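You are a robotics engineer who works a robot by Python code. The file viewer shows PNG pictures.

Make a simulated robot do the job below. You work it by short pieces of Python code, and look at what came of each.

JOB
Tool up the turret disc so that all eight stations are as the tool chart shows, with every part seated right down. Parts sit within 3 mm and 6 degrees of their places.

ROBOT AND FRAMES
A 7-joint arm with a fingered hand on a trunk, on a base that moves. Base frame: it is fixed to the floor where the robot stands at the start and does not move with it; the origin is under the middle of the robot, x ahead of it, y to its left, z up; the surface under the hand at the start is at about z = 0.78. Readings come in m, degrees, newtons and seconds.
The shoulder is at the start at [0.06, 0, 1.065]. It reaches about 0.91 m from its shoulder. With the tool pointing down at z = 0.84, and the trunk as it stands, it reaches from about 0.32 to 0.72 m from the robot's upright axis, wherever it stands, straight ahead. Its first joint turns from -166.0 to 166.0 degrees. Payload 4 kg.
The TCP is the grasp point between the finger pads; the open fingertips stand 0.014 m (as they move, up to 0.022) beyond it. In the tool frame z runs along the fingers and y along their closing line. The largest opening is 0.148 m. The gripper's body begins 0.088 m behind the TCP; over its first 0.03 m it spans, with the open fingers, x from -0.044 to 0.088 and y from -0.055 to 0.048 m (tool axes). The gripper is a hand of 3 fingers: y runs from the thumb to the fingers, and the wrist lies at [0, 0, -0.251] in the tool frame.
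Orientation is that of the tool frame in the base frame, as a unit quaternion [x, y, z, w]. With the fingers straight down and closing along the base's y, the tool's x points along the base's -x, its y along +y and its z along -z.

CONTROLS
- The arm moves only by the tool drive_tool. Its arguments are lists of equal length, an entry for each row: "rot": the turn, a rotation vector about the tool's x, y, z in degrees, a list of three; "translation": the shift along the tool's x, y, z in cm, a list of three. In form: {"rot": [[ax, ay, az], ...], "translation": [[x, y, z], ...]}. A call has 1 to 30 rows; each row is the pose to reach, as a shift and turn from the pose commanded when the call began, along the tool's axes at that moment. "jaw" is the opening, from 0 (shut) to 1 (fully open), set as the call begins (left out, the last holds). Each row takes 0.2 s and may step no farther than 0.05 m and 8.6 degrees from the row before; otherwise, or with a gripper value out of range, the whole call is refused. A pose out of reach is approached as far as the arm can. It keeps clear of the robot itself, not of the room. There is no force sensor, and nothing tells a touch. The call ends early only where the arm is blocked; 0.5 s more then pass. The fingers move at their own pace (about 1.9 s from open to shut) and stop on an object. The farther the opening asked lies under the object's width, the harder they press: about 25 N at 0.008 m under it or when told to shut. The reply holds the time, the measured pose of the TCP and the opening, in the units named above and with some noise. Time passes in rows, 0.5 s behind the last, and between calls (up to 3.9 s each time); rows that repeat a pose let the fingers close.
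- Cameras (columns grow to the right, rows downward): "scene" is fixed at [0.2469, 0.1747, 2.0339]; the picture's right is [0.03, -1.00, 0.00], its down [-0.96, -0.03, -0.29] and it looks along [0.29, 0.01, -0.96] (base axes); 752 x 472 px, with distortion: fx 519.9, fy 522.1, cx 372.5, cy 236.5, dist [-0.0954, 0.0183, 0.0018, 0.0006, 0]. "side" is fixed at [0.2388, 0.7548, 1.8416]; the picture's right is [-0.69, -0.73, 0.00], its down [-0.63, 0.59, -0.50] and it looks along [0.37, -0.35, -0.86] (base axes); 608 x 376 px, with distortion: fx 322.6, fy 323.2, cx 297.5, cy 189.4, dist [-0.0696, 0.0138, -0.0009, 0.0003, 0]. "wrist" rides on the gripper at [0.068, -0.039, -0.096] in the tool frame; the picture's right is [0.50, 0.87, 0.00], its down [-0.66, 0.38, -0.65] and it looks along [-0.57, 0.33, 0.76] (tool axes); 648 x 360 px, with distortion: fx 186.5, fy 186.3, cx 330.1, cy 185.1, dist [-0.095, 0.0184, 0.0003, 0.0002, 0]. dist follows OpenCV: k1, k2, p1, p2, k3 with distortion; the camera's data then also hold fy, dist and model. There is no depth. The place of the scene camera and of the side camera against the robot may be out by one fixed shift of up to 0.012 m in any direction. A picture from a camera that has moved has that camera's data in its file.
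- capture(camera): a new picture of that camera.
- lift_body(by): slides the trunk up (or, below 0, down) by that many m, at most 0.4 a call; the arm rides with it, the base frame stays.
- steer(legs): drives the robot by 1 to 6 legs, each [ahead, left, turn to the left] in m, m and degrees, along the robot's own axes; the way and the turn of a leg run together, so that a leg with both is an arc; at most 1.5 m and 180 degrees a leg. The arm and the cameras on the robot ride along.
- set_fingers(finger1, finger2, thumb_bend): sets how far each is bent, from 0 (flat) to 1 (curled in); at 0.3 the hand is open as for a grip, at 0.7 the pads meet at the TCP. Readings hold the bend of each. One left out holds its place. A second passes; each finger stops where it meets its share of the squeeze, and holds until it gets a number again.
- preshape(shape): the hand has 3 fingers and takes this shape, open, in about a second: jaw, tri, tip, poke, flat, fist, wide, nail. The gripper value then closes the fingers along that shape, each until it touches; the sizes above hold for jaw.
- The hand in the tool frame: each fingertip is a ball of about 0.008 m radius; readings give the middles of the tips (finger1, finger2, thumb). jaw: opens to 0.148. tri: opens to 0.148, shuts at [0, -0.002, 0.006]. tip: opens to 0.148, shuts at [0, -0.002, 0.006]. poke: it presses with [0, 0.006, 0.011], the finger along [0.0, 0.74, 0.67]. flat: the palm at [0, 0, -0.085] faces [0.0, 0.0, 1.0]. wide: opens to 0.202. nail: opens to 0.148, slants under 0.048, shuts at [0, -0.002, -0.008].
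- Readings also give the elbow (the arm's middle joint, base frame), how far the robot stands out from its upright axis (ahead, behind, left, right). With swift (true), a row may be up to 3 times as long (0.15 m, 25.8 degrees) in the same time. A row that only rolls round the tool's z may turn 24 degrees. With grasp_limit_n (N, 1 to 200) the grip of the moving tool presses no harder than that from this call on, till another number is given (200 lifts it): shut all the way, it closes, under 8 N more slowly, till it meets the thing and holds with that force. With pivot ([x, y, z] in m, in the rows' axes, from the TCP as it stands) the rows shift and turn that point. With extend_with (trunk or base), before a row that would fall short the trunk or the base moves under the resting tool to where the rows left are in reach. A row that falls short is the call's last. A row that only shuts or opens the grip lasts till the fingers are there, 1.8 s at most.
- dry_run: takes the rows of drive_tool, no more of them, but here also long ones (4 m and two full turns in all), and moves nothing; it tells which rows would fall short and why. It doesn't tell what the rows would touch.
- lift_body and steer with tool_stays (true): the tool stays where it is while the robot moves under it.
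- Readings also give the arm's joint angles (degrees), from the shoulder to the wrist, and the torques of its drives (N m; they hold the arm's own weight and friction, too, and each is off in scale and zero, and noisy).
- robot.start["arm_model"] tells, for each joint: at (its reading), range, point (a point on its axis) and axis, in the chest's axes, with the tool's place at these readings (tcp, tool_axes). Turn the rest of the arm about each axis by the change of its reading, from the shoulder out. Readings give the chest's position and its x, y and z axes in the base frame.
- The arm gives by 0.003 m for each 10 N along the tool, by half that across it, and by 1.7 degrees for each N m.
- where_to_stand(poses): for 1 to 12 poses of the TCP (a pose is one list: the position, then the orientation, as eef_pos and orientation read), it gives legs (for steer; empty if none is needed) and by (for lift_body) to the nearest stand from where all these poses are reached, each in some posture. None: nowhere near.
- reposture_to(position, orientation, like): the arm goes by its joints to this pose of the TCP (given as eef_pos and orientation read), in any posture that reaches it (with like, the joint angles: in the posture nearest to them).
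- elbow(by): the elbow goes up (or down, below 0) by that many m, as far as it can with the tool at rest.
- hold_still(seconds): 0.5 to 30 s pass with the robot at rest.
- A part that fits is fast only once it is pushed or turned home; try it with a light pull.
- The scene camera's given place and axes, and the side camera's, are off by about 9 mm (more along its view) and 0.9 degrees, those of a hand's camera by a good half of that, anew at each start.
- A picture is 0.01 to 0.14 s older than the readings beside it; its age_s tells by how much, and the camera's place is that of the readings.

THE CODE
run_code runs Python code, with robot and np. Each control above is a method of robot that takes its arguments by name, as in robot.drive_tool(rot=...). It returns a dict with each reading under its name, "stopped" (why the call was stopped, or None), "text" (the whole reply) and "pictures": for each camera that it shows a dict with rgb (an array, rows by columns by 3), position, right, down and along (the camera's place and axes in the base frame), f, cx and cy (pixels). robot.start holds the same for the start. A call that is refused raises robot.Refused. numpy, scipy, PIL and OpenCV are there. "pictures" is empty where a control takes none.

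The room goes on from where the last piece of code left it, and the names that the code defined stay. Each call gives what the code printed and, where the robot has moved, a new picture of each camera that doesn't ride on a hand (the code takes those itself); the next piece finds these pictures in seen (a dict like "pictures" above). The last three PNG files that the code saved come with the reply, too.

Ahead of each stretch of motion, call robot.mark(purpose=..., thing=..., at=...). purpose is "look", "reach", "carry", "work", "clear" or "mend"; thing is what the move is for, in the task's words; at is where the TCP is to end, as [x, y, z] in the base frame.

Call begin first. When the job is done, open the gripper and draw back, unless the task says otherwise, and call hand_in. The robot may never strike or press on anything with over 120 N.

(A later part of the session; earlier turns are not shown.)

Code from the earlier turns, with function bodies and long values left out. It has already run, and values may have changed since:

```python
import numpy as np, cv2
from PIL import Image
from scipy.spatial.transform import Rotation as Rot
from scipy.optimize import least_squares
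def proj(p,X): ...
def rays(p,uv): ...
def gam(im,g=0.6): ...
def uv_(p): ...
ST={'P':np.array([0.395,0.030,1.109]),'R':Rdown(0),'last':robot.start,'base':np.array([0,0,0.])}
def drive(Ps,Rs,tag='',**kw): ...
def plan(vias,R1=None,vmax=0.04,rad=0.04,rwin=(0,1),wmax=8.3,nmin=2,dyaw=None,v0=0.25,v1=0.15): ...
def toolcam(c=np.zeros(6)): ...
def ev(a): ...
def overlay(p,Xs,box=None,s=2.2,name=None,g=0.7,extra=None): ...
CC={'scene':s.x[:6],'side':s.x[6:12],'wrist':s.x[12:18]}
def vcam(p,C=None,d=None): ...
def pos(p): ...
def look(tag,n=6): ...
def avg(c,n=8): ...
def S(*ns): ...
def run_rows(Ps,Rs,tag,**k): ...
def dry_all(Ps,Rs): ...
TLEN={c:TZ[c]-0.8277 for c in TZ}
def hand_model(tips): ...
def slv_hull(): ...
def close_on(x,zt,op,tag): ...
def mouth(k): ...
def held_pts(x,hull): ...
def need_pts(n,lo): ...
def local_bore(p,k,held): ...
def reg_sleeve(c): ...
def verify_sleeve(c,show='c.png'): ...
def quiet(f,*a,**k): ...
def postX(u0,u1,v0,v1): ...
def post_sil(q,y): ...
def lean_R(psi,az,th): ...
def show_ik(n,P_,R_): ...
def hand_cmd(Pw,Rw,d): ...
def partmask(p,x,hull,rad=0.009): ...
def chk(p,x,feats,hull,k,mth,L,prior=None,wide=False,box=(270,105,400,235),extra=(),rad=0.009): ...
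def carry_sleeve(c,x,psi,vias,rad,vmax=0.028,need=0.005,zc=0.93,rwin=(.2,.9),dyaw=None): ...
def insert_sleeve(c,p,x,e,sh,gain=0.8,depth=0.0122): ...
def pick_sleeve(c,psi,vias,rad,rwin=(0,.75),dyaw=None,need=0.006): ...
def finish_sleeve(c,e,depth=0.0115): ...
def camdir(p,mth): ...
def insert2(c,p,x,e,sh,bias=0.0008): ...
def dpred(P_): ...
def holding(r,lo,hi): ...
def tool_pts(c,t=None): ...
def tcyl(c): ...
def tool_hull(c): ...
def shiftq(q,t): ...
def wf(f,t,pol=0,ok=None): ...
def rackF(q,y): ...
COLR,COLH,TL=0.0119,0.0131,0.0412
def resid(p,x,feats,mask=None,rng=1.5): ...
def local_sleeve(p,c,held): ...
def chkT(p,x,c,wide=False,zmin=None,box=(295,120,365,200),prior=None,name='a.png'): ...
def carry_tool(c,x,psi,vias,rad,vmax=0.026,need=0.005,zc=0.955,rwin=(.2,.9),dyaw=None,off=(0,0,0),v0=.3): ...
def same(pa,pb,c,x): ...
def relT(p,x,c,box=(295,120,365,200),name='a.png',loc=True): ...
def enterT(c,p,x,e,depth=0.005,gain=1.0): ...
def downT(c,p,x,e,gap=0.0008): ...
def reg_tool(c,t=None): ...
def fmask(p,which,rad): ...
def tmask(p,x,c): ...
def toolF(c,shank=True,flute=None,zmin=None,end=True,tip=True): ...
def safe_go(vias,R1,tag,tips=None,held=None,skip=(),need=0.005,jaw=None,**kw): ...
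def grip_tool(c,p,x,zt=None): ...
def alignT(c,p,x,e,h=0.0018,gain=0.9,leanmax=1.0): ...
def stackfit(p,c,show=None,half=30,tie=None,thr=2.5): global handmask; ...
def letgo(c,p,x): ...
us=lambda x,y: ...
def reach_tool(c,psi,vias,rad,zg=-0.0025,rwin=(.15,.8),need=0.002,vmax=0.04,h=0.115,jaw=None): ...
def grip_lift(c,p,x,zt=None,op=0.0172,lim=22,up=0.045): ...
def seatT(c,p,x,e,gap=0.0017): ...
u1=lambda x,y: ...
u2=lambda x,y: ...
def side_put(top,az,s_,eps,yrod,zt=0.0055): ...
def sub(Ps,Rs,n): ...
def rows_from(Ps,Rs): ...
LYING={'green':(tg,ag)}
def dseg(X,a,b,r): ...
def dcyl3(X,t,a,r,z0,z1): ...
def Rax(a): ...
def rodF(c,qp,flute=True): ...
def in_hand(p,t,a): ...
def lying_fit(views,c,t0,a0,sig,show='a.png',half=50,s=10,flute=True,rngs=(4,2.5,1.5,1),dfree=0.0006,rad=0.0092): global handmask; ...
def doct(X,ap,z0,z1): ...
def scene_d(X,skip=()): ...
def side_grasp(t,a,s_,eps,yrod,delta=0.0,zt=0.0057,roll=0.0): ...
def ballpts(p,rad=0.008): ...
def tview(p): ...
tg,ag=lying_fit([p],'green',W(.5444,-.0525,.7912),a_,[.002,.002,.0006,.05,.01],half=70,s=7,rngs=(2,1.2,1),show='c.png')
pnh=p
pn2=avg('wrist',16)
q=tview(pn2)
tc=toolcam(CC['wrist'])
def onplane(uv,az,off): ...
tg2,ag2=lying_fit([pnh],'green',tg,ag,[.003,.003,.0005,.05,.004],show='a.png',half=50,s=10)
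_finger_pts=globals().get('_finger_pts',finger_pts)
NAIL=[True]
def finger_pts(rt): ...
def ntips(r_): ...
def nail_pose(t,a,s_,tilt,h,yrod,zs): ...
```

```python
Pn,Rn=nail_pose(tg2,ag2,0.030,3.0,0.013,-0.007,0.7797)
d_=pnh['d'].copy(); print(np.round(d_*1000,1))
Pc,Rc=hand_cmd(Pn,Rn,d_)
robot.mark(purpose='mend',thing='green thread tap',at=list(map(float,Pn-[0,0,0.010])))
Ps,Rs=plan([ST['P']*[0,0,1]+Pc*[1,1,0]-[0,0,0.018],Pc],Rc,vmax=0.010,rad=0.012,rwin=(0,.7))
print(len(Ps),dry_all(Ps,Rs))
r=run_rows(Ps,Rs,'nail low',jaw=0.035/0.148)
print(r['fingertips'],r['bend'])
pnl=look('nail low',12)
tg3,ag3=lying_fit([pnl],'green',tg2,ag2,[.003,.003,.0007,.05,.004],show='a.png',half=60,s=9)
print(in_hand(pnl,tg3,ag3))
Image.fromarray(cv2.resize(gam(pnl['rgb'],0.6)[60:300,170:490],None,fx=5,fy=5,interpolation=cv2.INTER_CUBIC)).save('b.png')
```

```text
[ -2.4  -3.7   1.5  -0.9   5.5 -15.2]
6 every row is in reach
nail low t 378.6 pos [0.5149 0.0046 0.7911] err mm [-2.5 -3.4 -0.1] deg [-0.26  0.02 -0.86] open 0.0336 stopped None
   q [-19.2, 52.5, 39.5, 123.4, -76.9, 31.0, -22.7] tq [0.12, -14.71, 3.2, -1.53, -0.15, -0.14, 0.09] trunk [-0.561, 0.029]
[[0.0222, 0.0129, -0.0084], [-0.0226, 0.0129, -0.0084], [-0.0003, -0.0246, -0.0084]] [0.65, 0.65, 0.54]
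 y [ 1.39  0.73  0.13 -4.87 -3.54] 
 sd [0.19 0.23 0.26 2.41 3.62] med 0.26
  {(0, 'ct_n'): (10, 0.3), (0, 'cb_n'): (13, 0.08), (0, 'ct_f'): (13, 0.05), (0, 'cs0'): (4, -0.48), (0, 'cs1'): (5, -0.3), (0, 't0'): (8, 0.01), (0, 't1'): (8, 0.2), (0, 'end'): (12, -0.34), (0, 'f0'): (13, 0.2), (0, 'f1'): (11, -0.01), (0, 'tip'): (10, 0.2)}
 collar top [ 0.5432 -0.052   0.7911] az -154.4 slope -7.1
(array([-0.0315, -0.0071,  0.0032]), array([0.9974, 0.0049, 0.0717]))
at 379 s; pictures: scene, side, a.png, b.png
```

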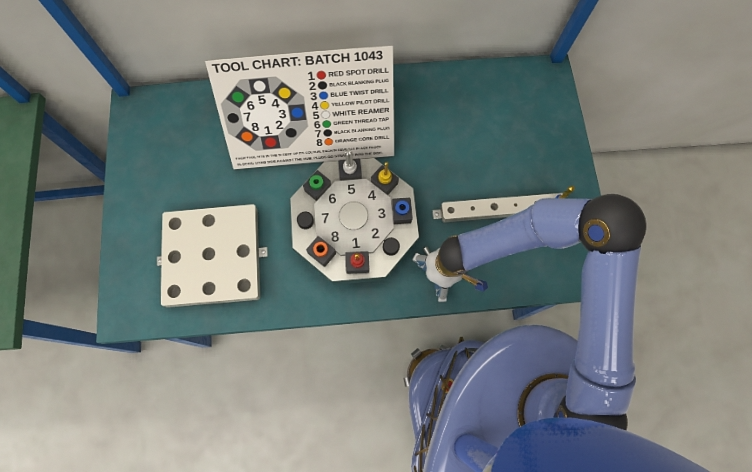

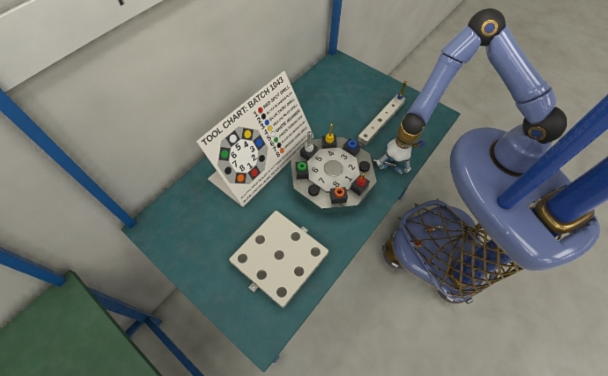

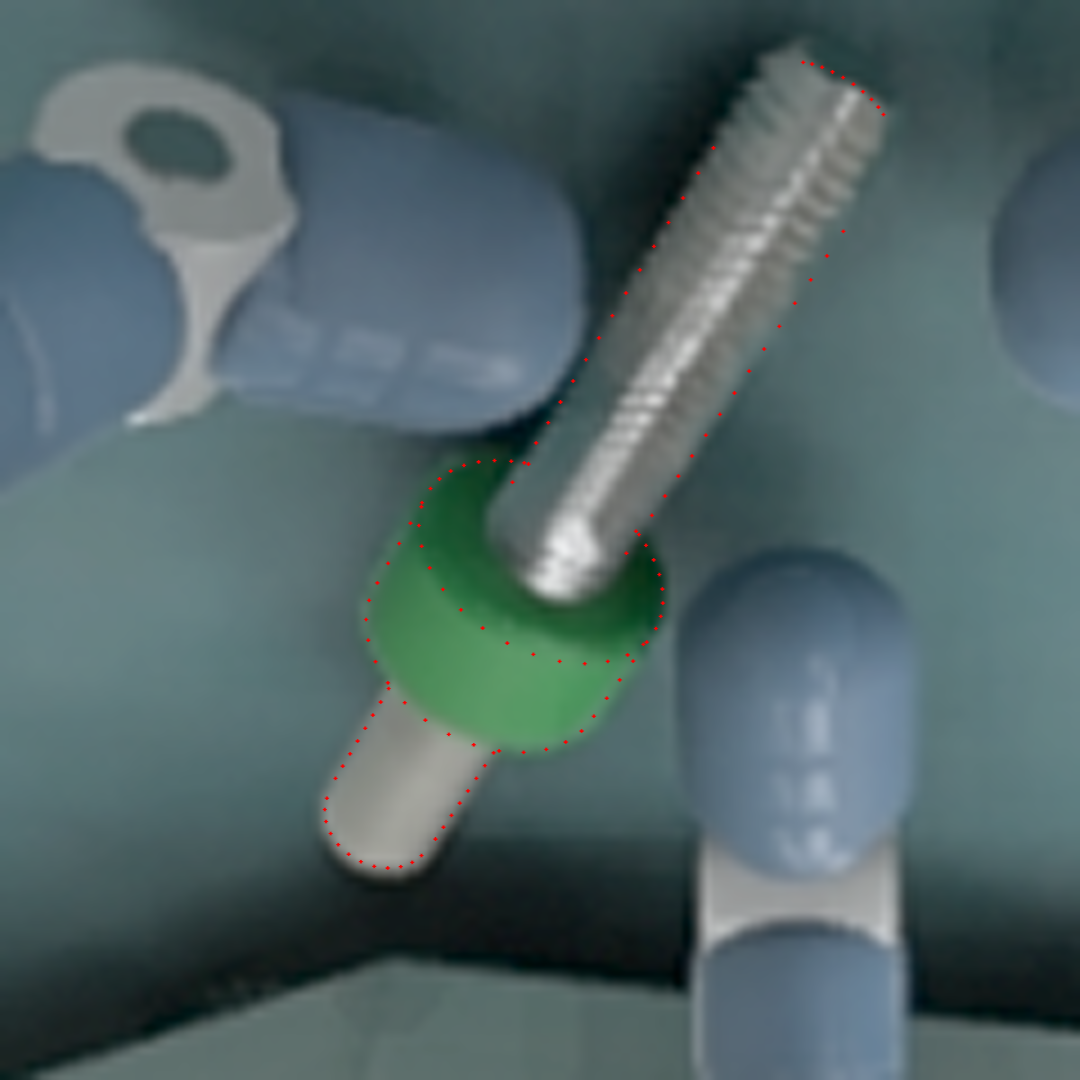

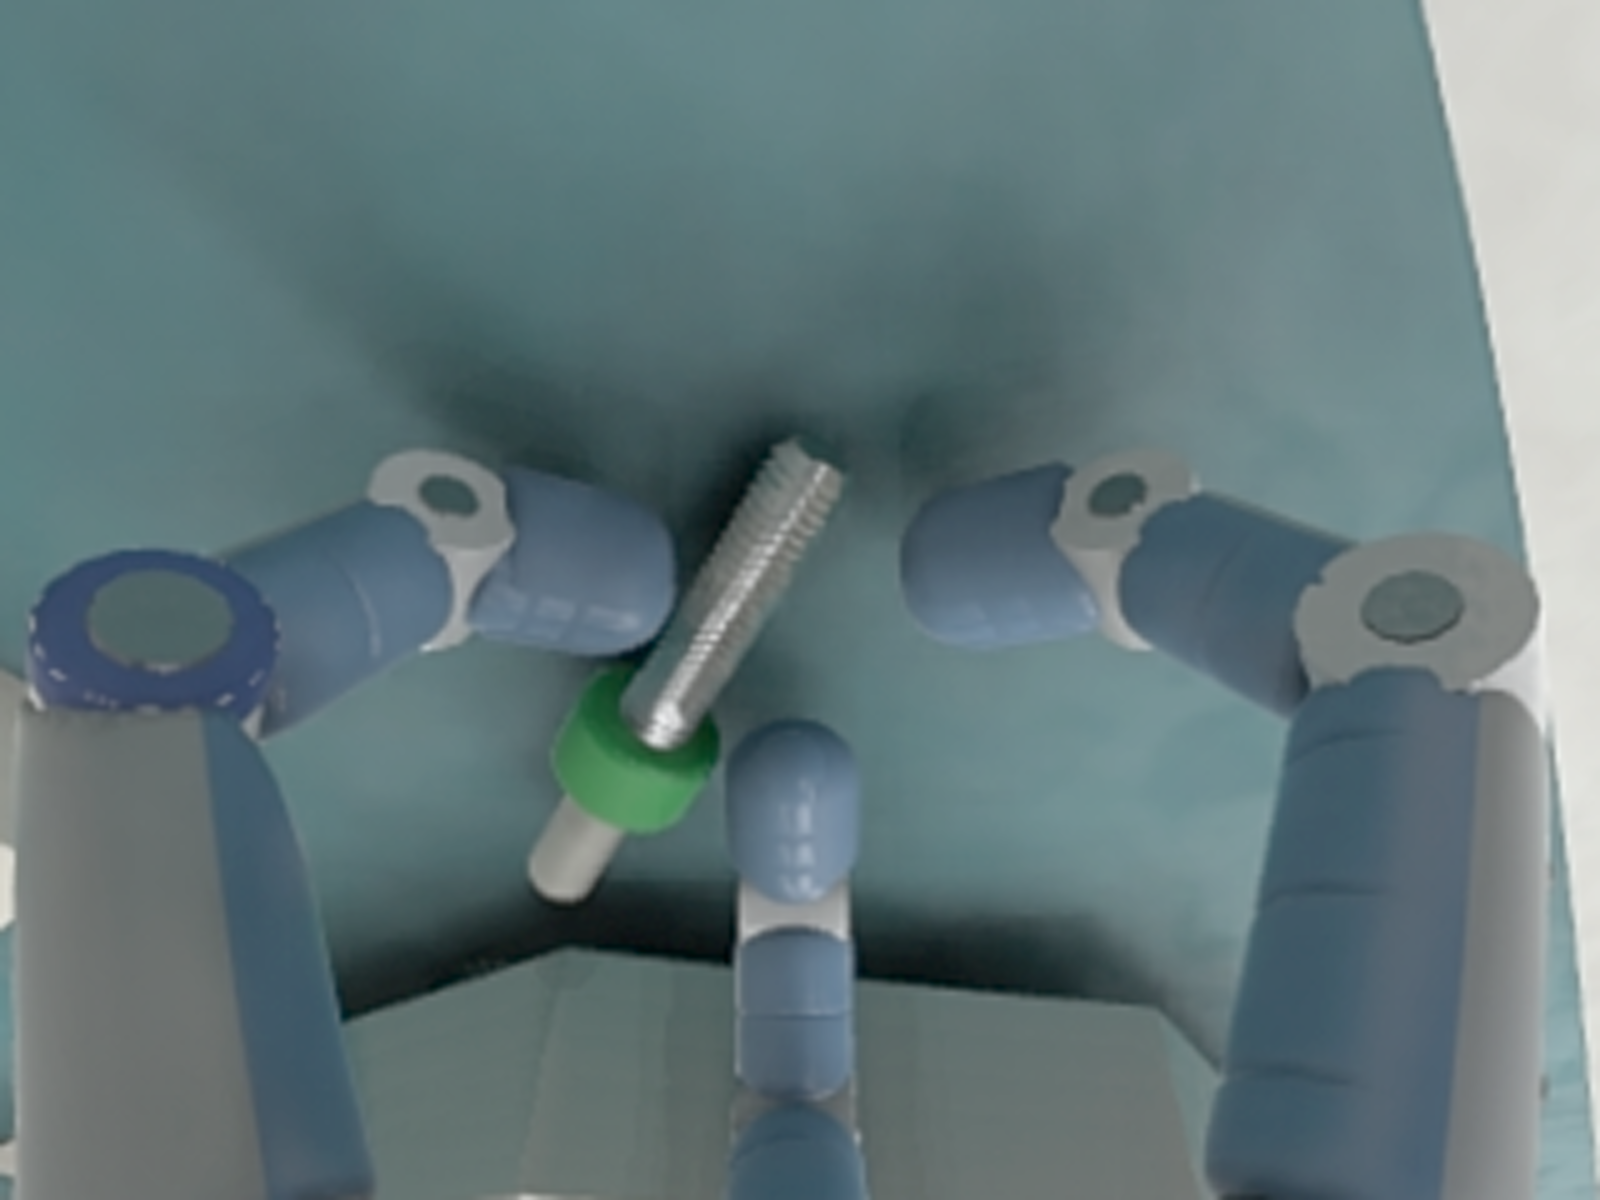

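```python
xh=ST['R'].apply([1,0,0]); xh[2]=0
P1=ST['P']-xh*0.0013+[0,0,-0.0105]
P0=ST['P'].copy()
r=drive([P0+(P1-P0)*f for f in (.35,.65,.87,1)],[ST['R']]*4,'nail down')
print(r['fingertips'],r['bend'])
pnd=look('nail down',12)
tg4,ag4=lying_fit([pnd],'green',tg3,ag3,[.003,.003,.003,.05,.004],show='a.png',half=60,s=9)
print(in_hand(pnd,tg4,ag4))
```

```text
nail down t 379.8 pos [0.5169 0.0051 0.7802] err mm [-1.6 -3.7 -0.5] deg [-0.26  0.02 -0.86] open 0.0336 stopped None
   q [-20.3, 53.8, 38.1, 122.6, -78.7, 30.3, -21.3] tq [0.04, -13.89, 2.99, -1.18, -0.15, -0.18, 0.06] trunk [-0.561, 0.029]
[[0.0222, 0.0129, -0.0084], [-0.0226, 0.0129, -0.0084], [-0.0003, -0.0246, -0.0084]] [0.65, 0.65, 0.54]
 y [-0.34  0.23 -0.28 -1.82 -2.34] 
 sd [0.19 0.23 0.25 2.27 3.41] med 0.20
  {(0, 'ct_n'): (7, 0.25), (0, 'cb_n'): (12, 0.21), (0, 'ct_f'): (10, -0.35), (0, 'cs0'): (5, -0.5), (0, 'cs1'): (5, -0.13), (0, 't0'): (8, -0.21), (0, 't1'): (8, 0.14), (0, 'end'): (12, -0.09), (0, 'f0'): (13, 0.03), (0, 'f1'): (16, -0.02), (0, 'tip'): (8, 0.12)}
 collar top [ 0.5429 -0.0517  0.7908] az -154.5 slope -7.2
(array([-0.0306, -0.0068, -0.007 ]), array([0.9972, 0.0067, 0.074 ]))
at 380 s; pictures: scene, side, a.png
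```

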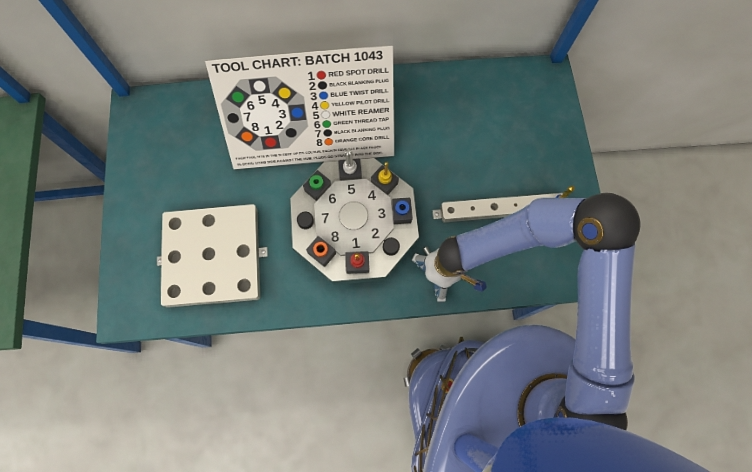

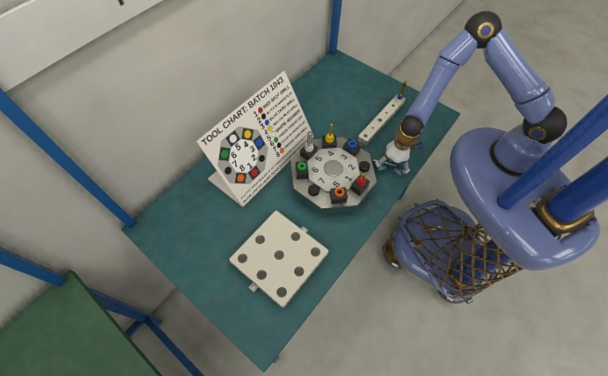

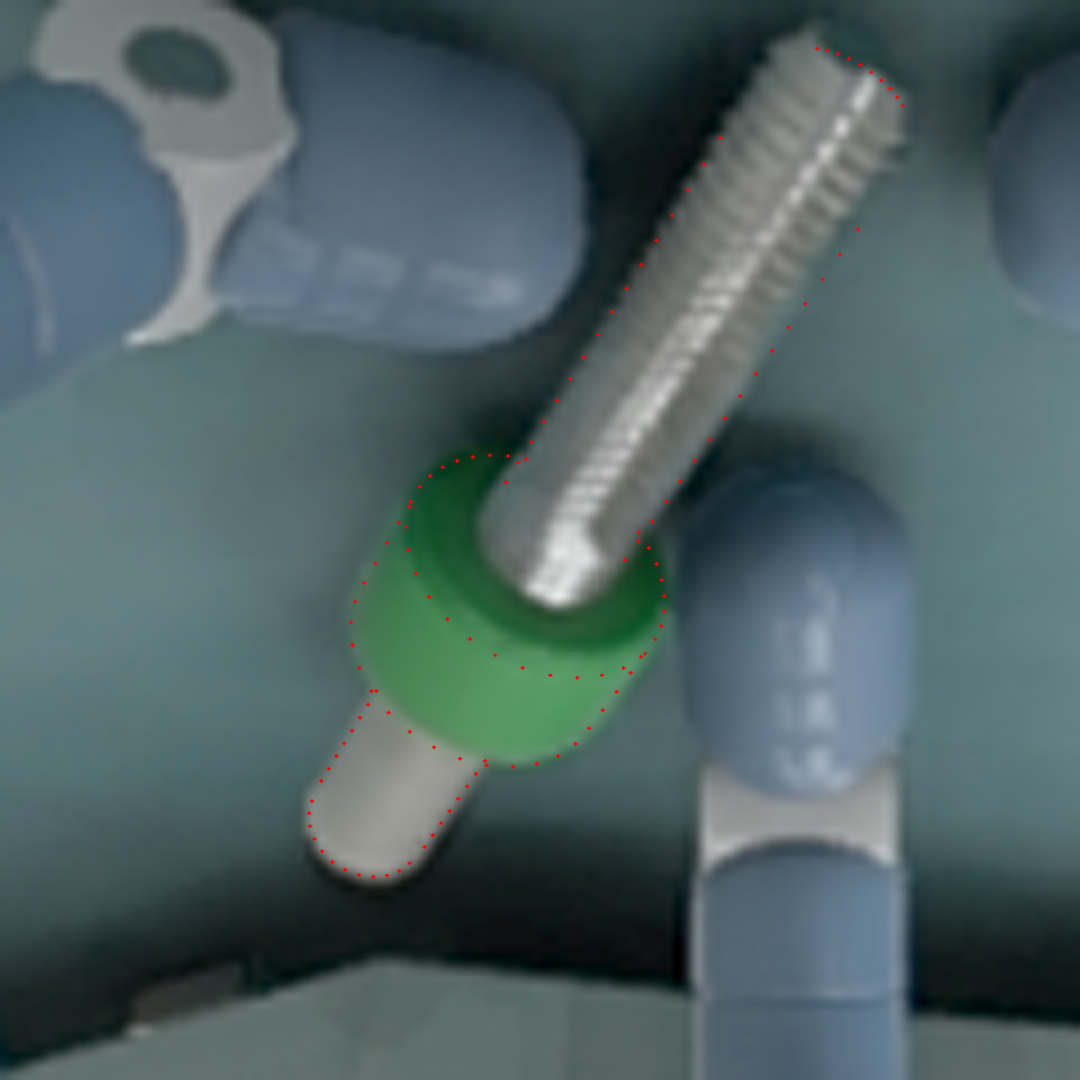

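```python
P0=ST['P'].copy()
r=drive([P0+[0,0,-0.0012],P0+[0,0,-0.002]],[ST['R']]*2,'nail down 2')
print(r['fingertips'],r['bend'])
pnd2=look('nail down 2',12)
tg5,ag5=lying_fit([pnd2],'green',tg4,ag4,[.003,.003,.003,.05,.004],show='a.png',half=60,s=9)
print(in_hand(pnd2,tg5,ag5))
```

```text
nail down 2 t 380.3 pos [0.5156 0.0063 0.7804] err mm [-2.9 -2.5  1.7] deg [-0.26  0.02 -0.86] open 0.0338 stopped None
   q [-20.4, 53.9, 38.0, 122.6, -78.8, 30.2, -21.2] tq [0.79, -13.9, 3.11, -1.84, -0.11, -0.04, 0.01] trunk [-0.561, 0.029]
[[0.0212, 0.0129, -0.009], [-0.0226, 0.0129, -0.0084], [-0.0003, -0.0246, -0.0084]] [0.66, 0.65, 0.54]
 y [ 0.8  -0.25 -1.31 -0.98 -1.66] 
 sd [0.19 0.23 0.24 2.2  3.39] med 0.18
  {(0, 'ct_n'): (6, 0.15), (0, 'cb_n'): (11, 0.16), (0, 'ct_f'): (10, -0.07), (0, 'cs0'): (4, -0.48), (0, 'cs1'): (5, -0.13), (0, 't0'): (8, -0.16), (0, 't1'): (8, 0.18), (0, 'end'): (12, -0.05), (0, 'f0'): (13, 0.09), (0, 'f1'): (16, -0.04), (0, 'tip'): (8, 0.12)}
 collar top [ 0.5437 -0.0521  0.7895] az -154.5 slope -7.3
(array([-0.0311, -0.0074, -0.0077]), array([0.9971, 0.0077, 0.0757]))
at 380 s; pictures: scene, side, a.png
```

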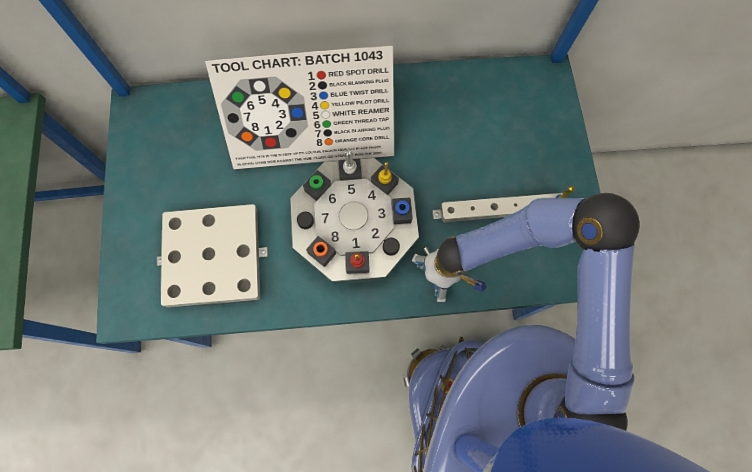

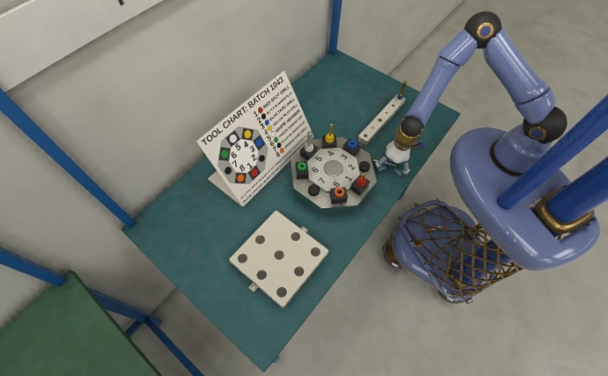

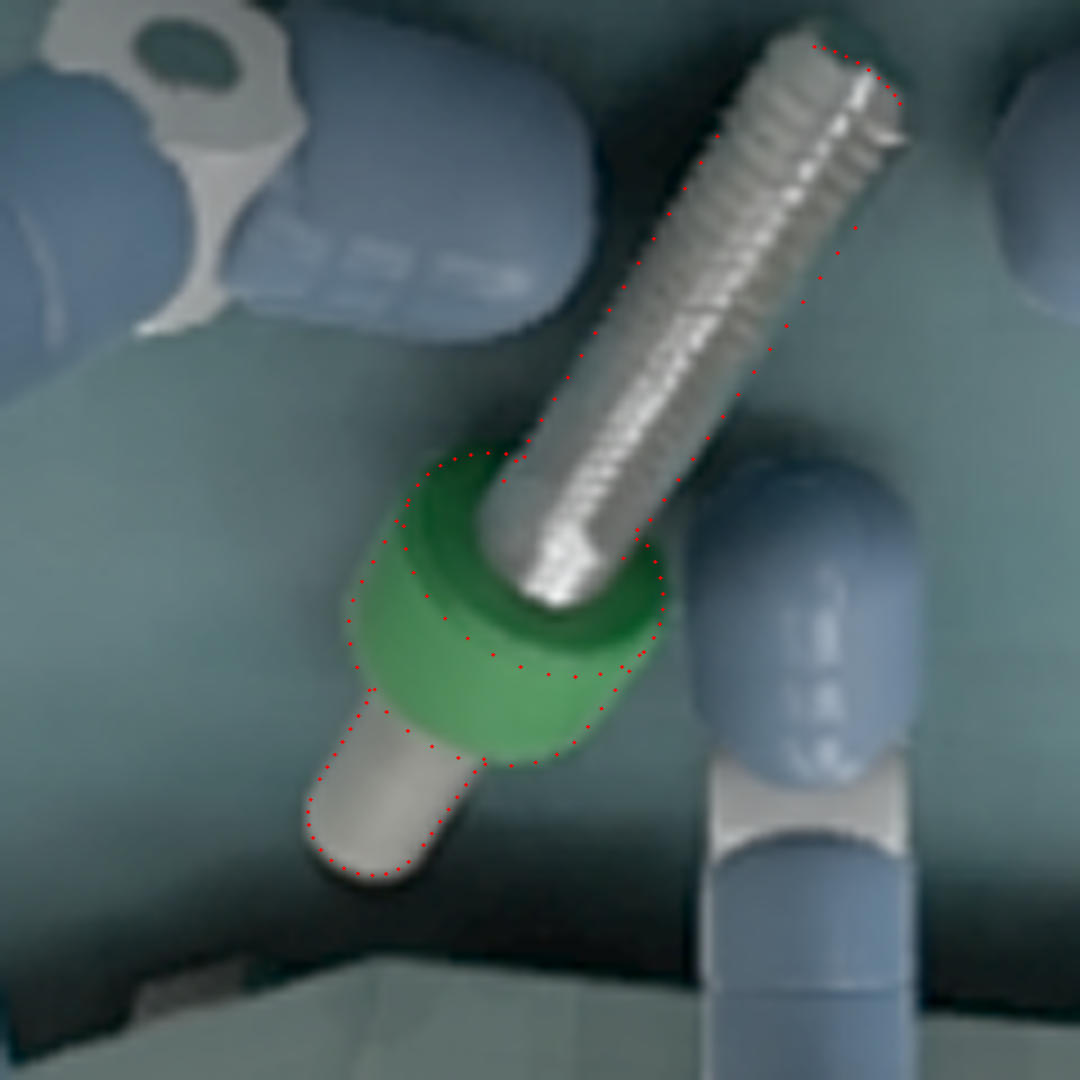

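```python
r=drive([ST['P']],[ST['R']],'nail shut',jaw=0.0,grasp_limit_n=5)
print(r['fingertips'],r['bend'])
pns=look('nail shut',12)
tg6,ag6=lying_fit([pns],'green',tg5,ag5,[.003,.003,.002,.05,.02],show='a.png',half=60,s=9)
print(in_hand(pns,tg6,ag6))
Image.fromarray(cv2.resize(gam(pns['rgb'],0.6)[60:300,170:490],None,fx=5,fy=5,interpolation=cv2.INTER_CUBIC)).save('b.png')
```

```text
nail shut t 381.6 pos [0.5157 0.0063 0.7802] err mm [-2.8 -2.5  1.5] deg [-0.26  0.02 -0.86] open 0.0139 stopped None
   q [-20.4, 53.9, 38.0, 122.6, -78.8, 30.2, -21.1] tq [0.59, -14.39, 2.91, -1.48, -0.18, -0.04, 0.06] trunk [-0.561, 0.029]
[[0.0103, 0.0057, -0.0079], [-0.0103, 0.0074, -0.0076], [-0.0003, -0.0197, -0.0078]] [0.73, 0.73, 0.57]
 y [ -0.18   0.74  -0.04 -33.58  -6.59] 
 sd [0.26 0.31 0.34 2.97 6.41] med 0.27
  {(0, 'ct_n'): (7, -0.06), (0, 'cb_n'): (13, 0.3), (0, 'ct_f'): (9, -0.03), (0, 'cs0'): (3, -0.43), (0, 'cs1'): (5, -0.09), (0, 't0'): (8, -0.27), (0, 't1'): (8, 0.08), (0, 'end'): (12, -0.03), (0, 'f0'): (4, 0.45), (0, 'f1'): (9, -0.05), (0, 'tip'): (8, 0.14)}
 collar top [ 0.5436 -0.0513  0.7895] az -156.5 slope -7.7
(array([-0.0314, -0.0067, -0.0077]), array([0.9958, 0.0412, 0.0822]))
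at 382 s; pictures: scene, side, a.png, b.png
```

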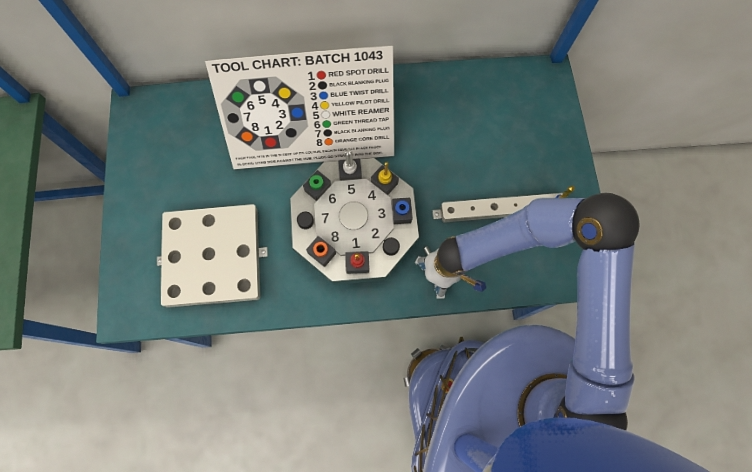

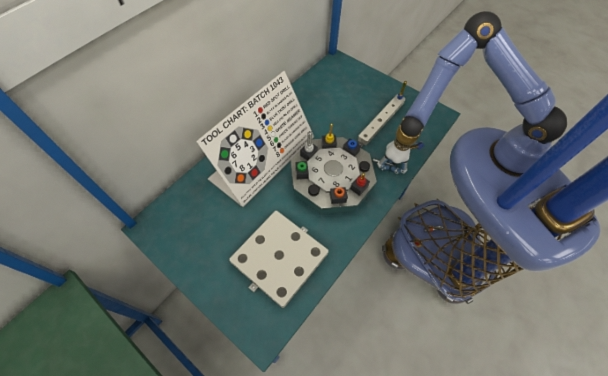

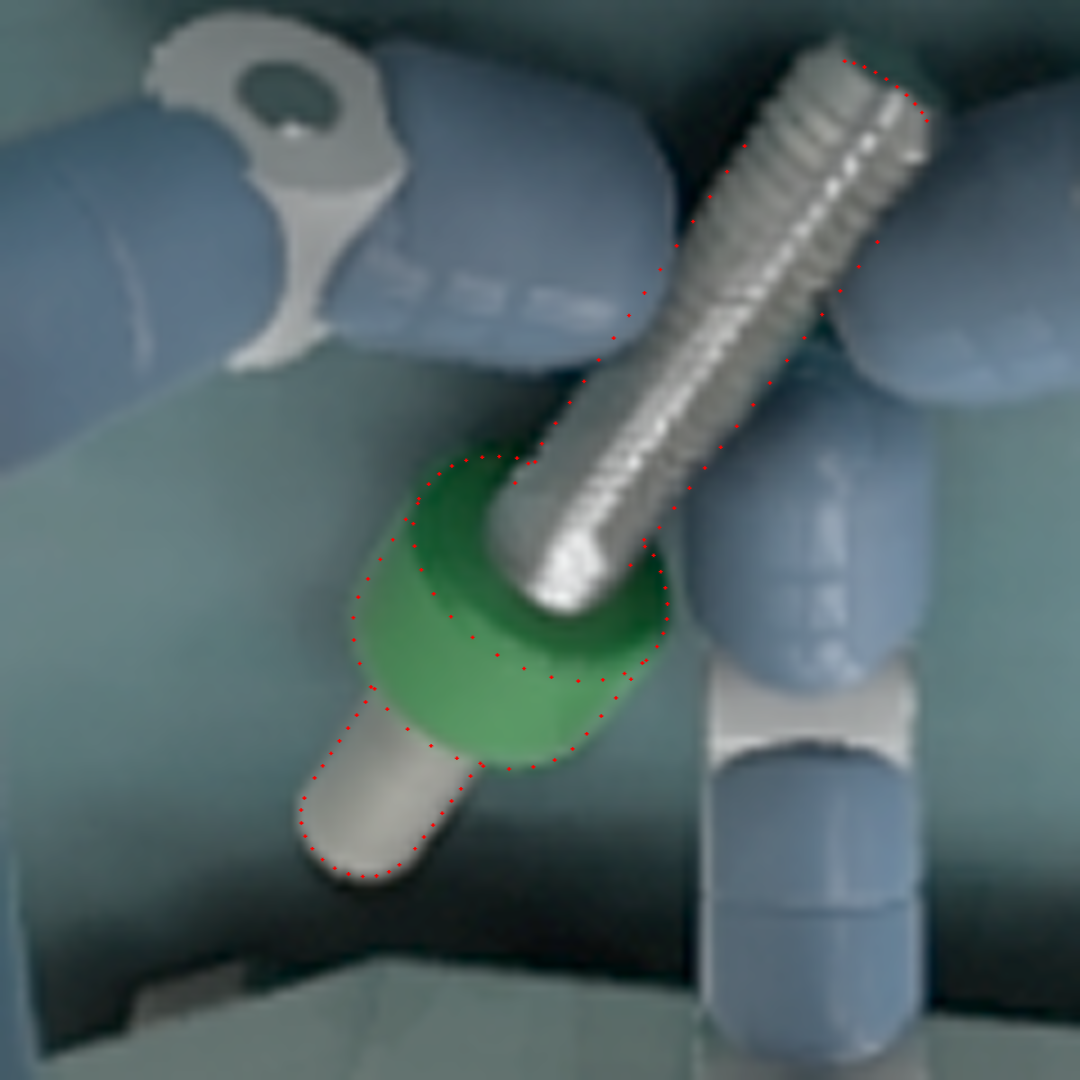

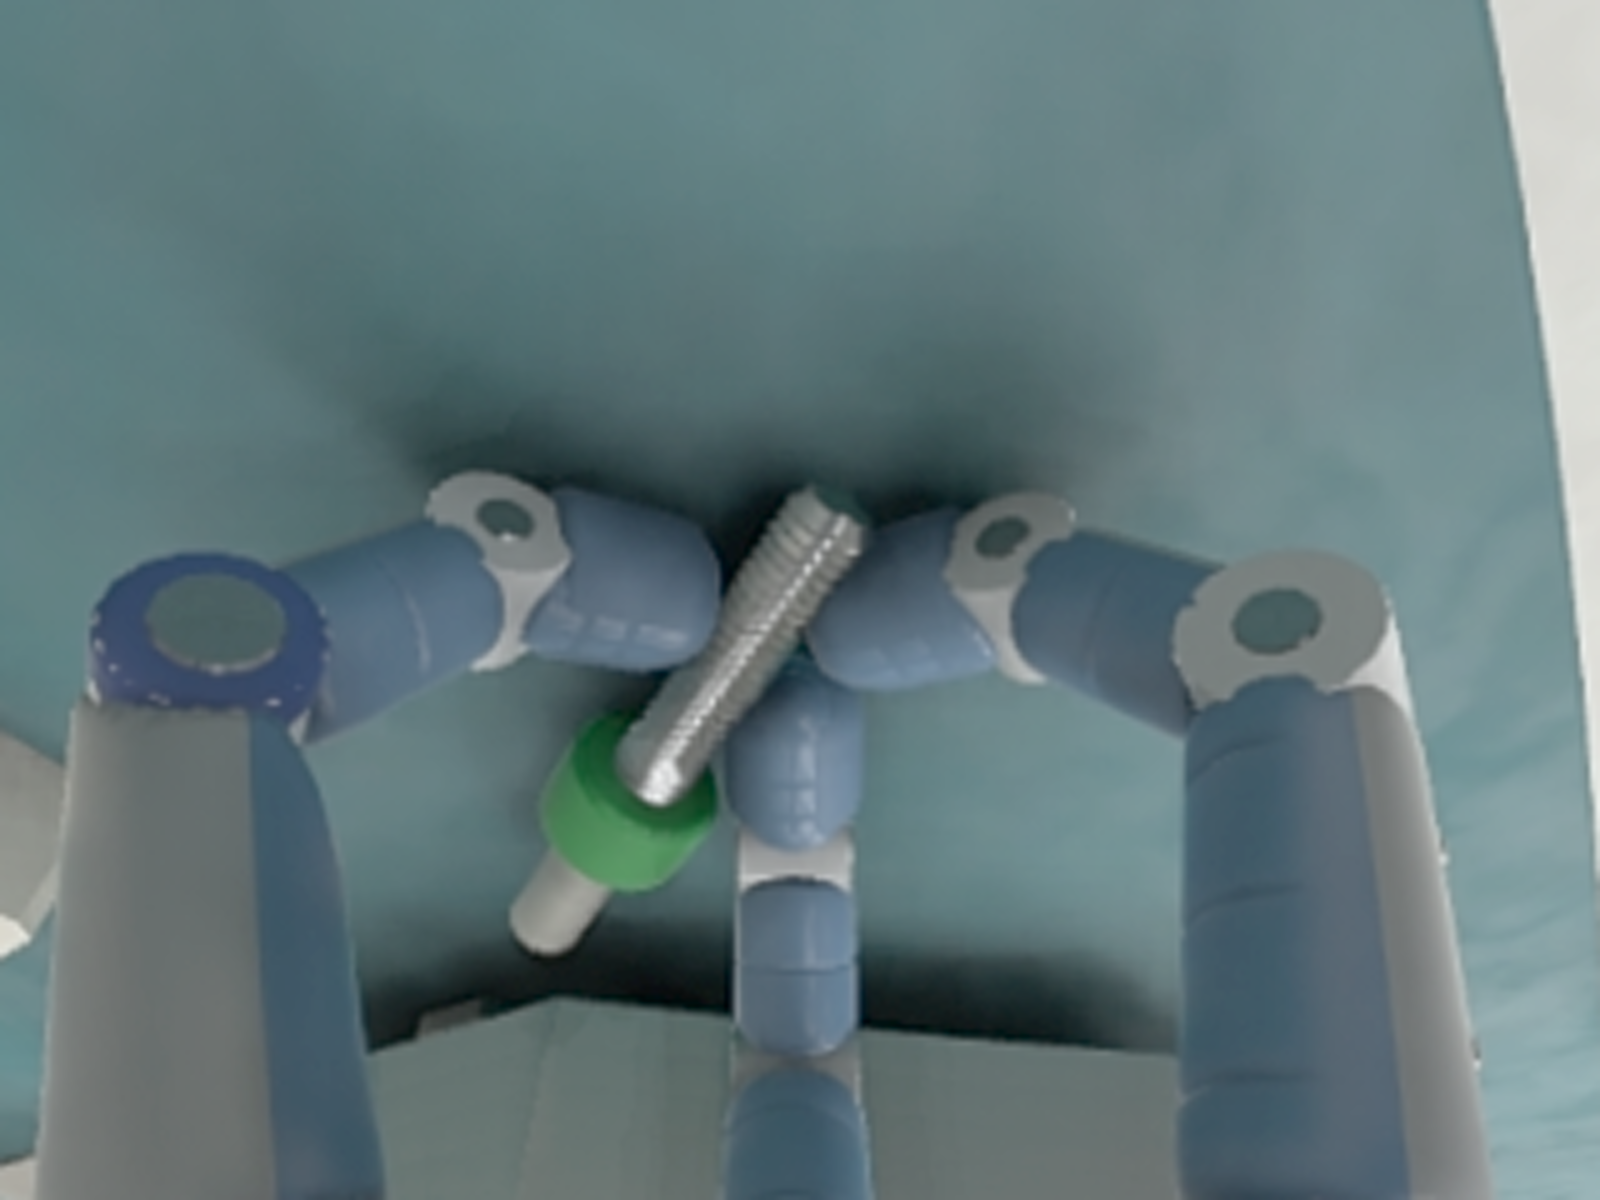

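```python
P0=ST['P'].copy()
r=drive([P0+[0,0,0.008],P0+[0,0,0.016]],[ST['R']]*2,'nail lift')
print(r['fingertips'],r['bend'])
pnu=look('nail lift',12)
Image.fromarray(cv2.resize(gam(pnu['rgb'],0.6)[60:300,170:490],None,fx=5,fy=5,interpolation=cv2.INTER_CUBIC)).save('b.png')
```

```text
nail lift t 382.5 pos [0.5152 0.0059 0.7953] err mm [-3.3 -2.9  0.6] deg [-0.26  0.02 -0.86] open 0.0104 stopped None
   q [-18.3, 52.4, 40.8, 123.5, -76.6, 32.0, -23.1] tq [0.81, -14.11, 3.64, -2.0, -0.06, -0.02, 0.03] trunk [-0.561, 0.029]
[[0.0051, 0.005, -0.0095], [-0.0097, 0.0064, -0.0101], [0.0, -0.0169, -0.0089]] [0.75, 0.74, 0.58]
at 383 s; pictures: scene, side, b.png
```

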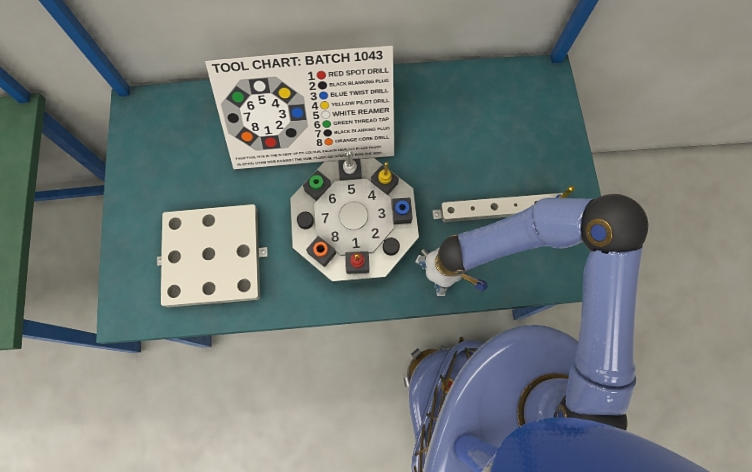

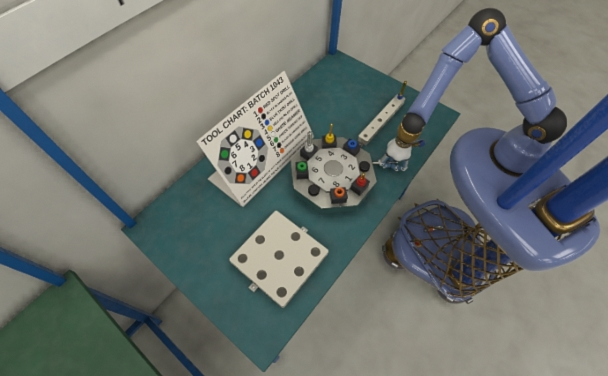

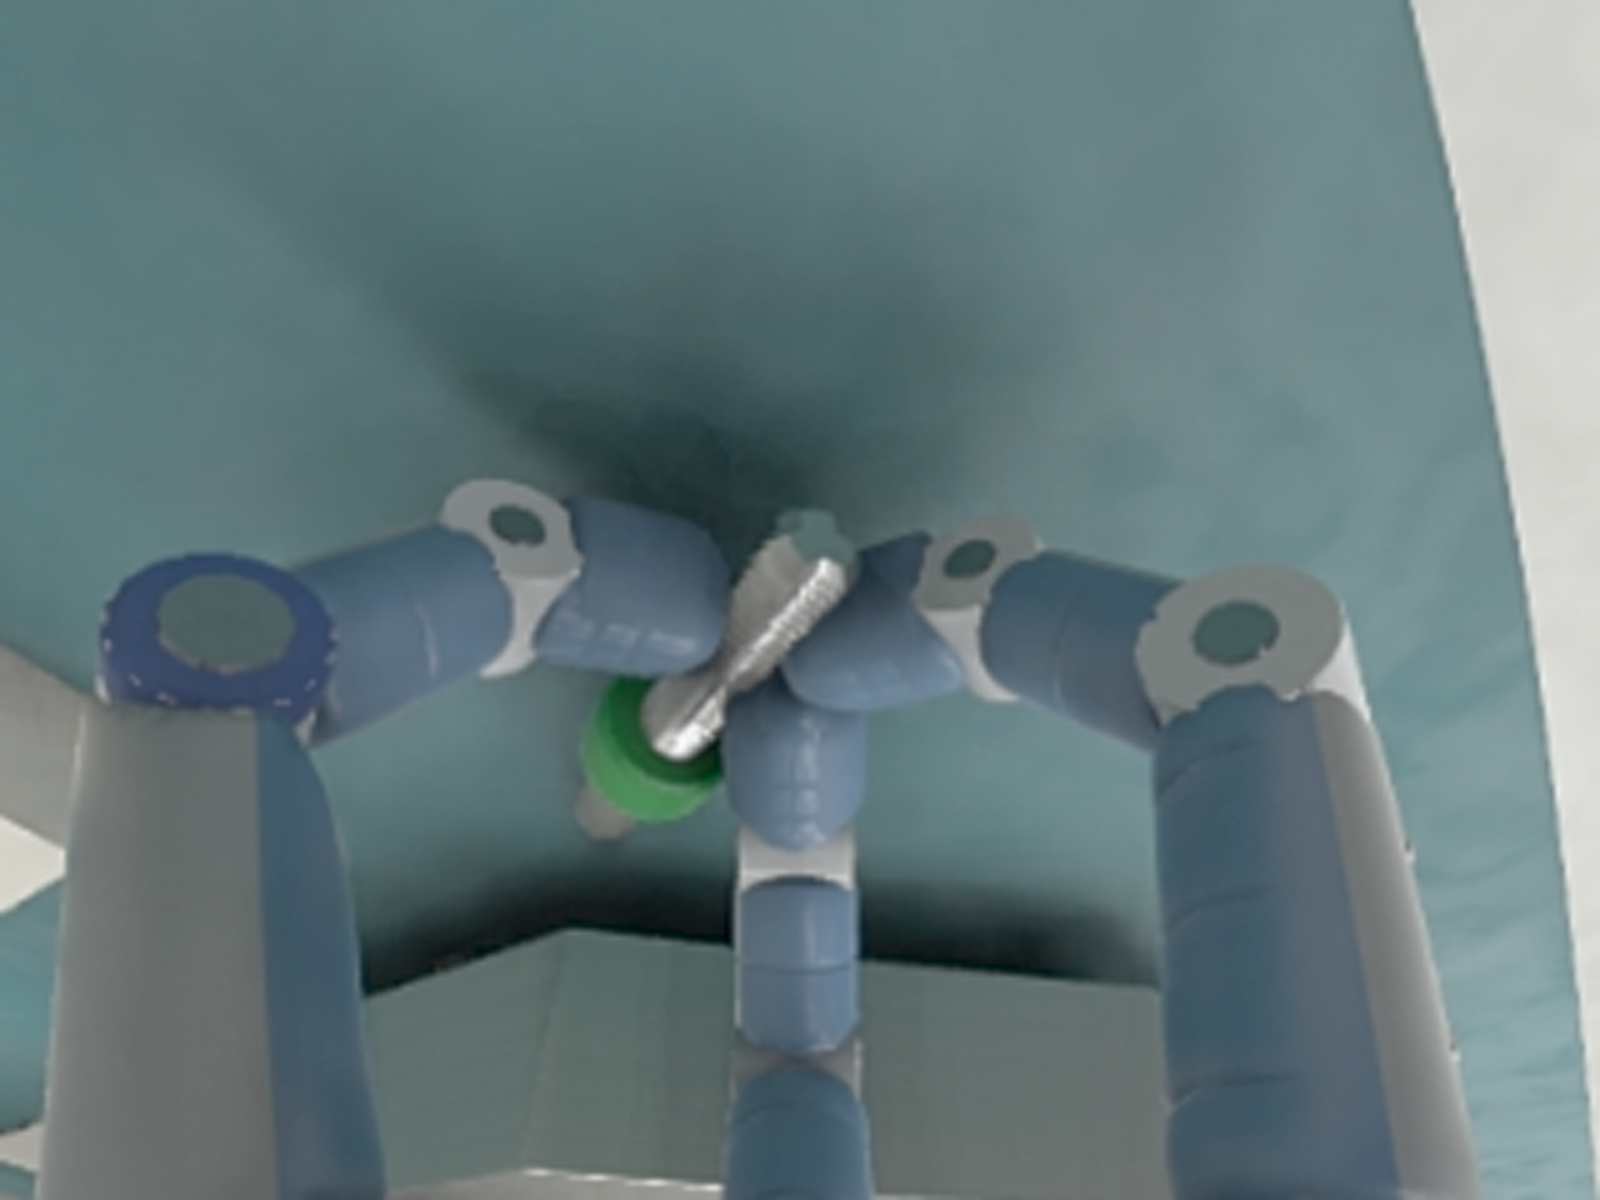

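```python
Ph,Rh=pos(pnu)
def guess_views(p,c,cands):
    pass
# first guess from hand-picked points: tip centre, collar top centre, shank end
q=vcam(pnu)
pts={'tip':(170+815/5,60+537/5),'top':(170+672/5,60+727/5),'end':(170+604/5,60+812/5)}
sv={'tip':TLEN['green'],'top':0,'end':-TL}
def res(y):
    a=y[3:]/np.linalg.norm(y[3:]); return np.r_[np.concatenate([proj(q,y[:3]+sv[k]*a)[0]-np.array(pts[k])+0.5 for k in pts]),(np.linalg.norm(y[3:])-1)*10,(Rh.inv().apply(y[:3]+0.031*a-Ph)[2]+0.006)*300]
s_=least_squares(res,np.r_[tg6,Rh.apply([0.94,0,-0.3])]); t0=s_.x[:3]; a0=s_.x[3:]/np.linalg.norm(s_.x[3:]); print(in_hand(pnu,t0,a0),np.round(s_.fun,1))
tg7,ag7=lying_fit([pnu],'green',t0,a0,[.003,.003,.003,.08,.08],show='a.png',half=45,s=12)
ti,ai=in_hand(pnu,tg7,ag7); print(ti,ai,'end',tg7-TL*ag7,'low',(tg7-TL*ag7)[2]-0.006*np.sqrt(1-ag7[2]**2),'collar low',(tg7-COLH*ag7)[2]-COLR*np.sqrt(1-ag7[2]**2))
for t in r['fingertips']:
    w=np.array(t)-ti; s1=w@ai; print(round(s1*1000,1),np.round((w-s1*ai)*1000,1),round(np.linalg.norm(w-s1*ai)*1000,1))
sd=avg('side',8); Image.fromarray(cv2.resize(gam(sd['rgb'],0.7)[120:190,355:435],None,fx=14,fy=14,interpolation=cv2.INTER_CUBIC)).save('b.png')
```

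```text
(array([-0.028 , -0.0051,  0.0014]), array([ 0.9649, -0.0634, -0.2547])) [-0.   0.2  0.  -0.5  0.   0.3 -0.  -0.1]
 y [ 0.19  1.09 -1.41 -8.72  3.21] 
 sd [0.46 0.59 0.66 4.14 6.86] med 0.17
  {(0, 'ct_n'): (4, 0.06), (0, 'cb_n'): (13, -0.15), (0, 'cs0'): (3, 0.27), (0, 'cs1'): (5, -0.03), (0, 't0'): (3, -0.02), (0, 't1'): (4, 0.19), (0, 'end'): (12, 0.07), (0, 'f0'): (1, 0.36), (0, 'tip'): (7, 0.06)}
 collar top [ 0.5406 -0.0501  0.7949] az -150.9 slope 11.9
[-0.0287 -0.0043  0.0028] [ 0.9646 -0.0547 -0.2579] end [0.5752 0.0409 0.7863] low 0.7804579442097687 collar low 0.7805032037495266
35.3 [-0.2 11.2 -3.3] 11.7
21.1 [-1.3 11.9 -7.5] 14.1
31.4 [ -1.6 -10.9  -3.7] 11.6
at 383 s; pictures: a.png, b.png
```

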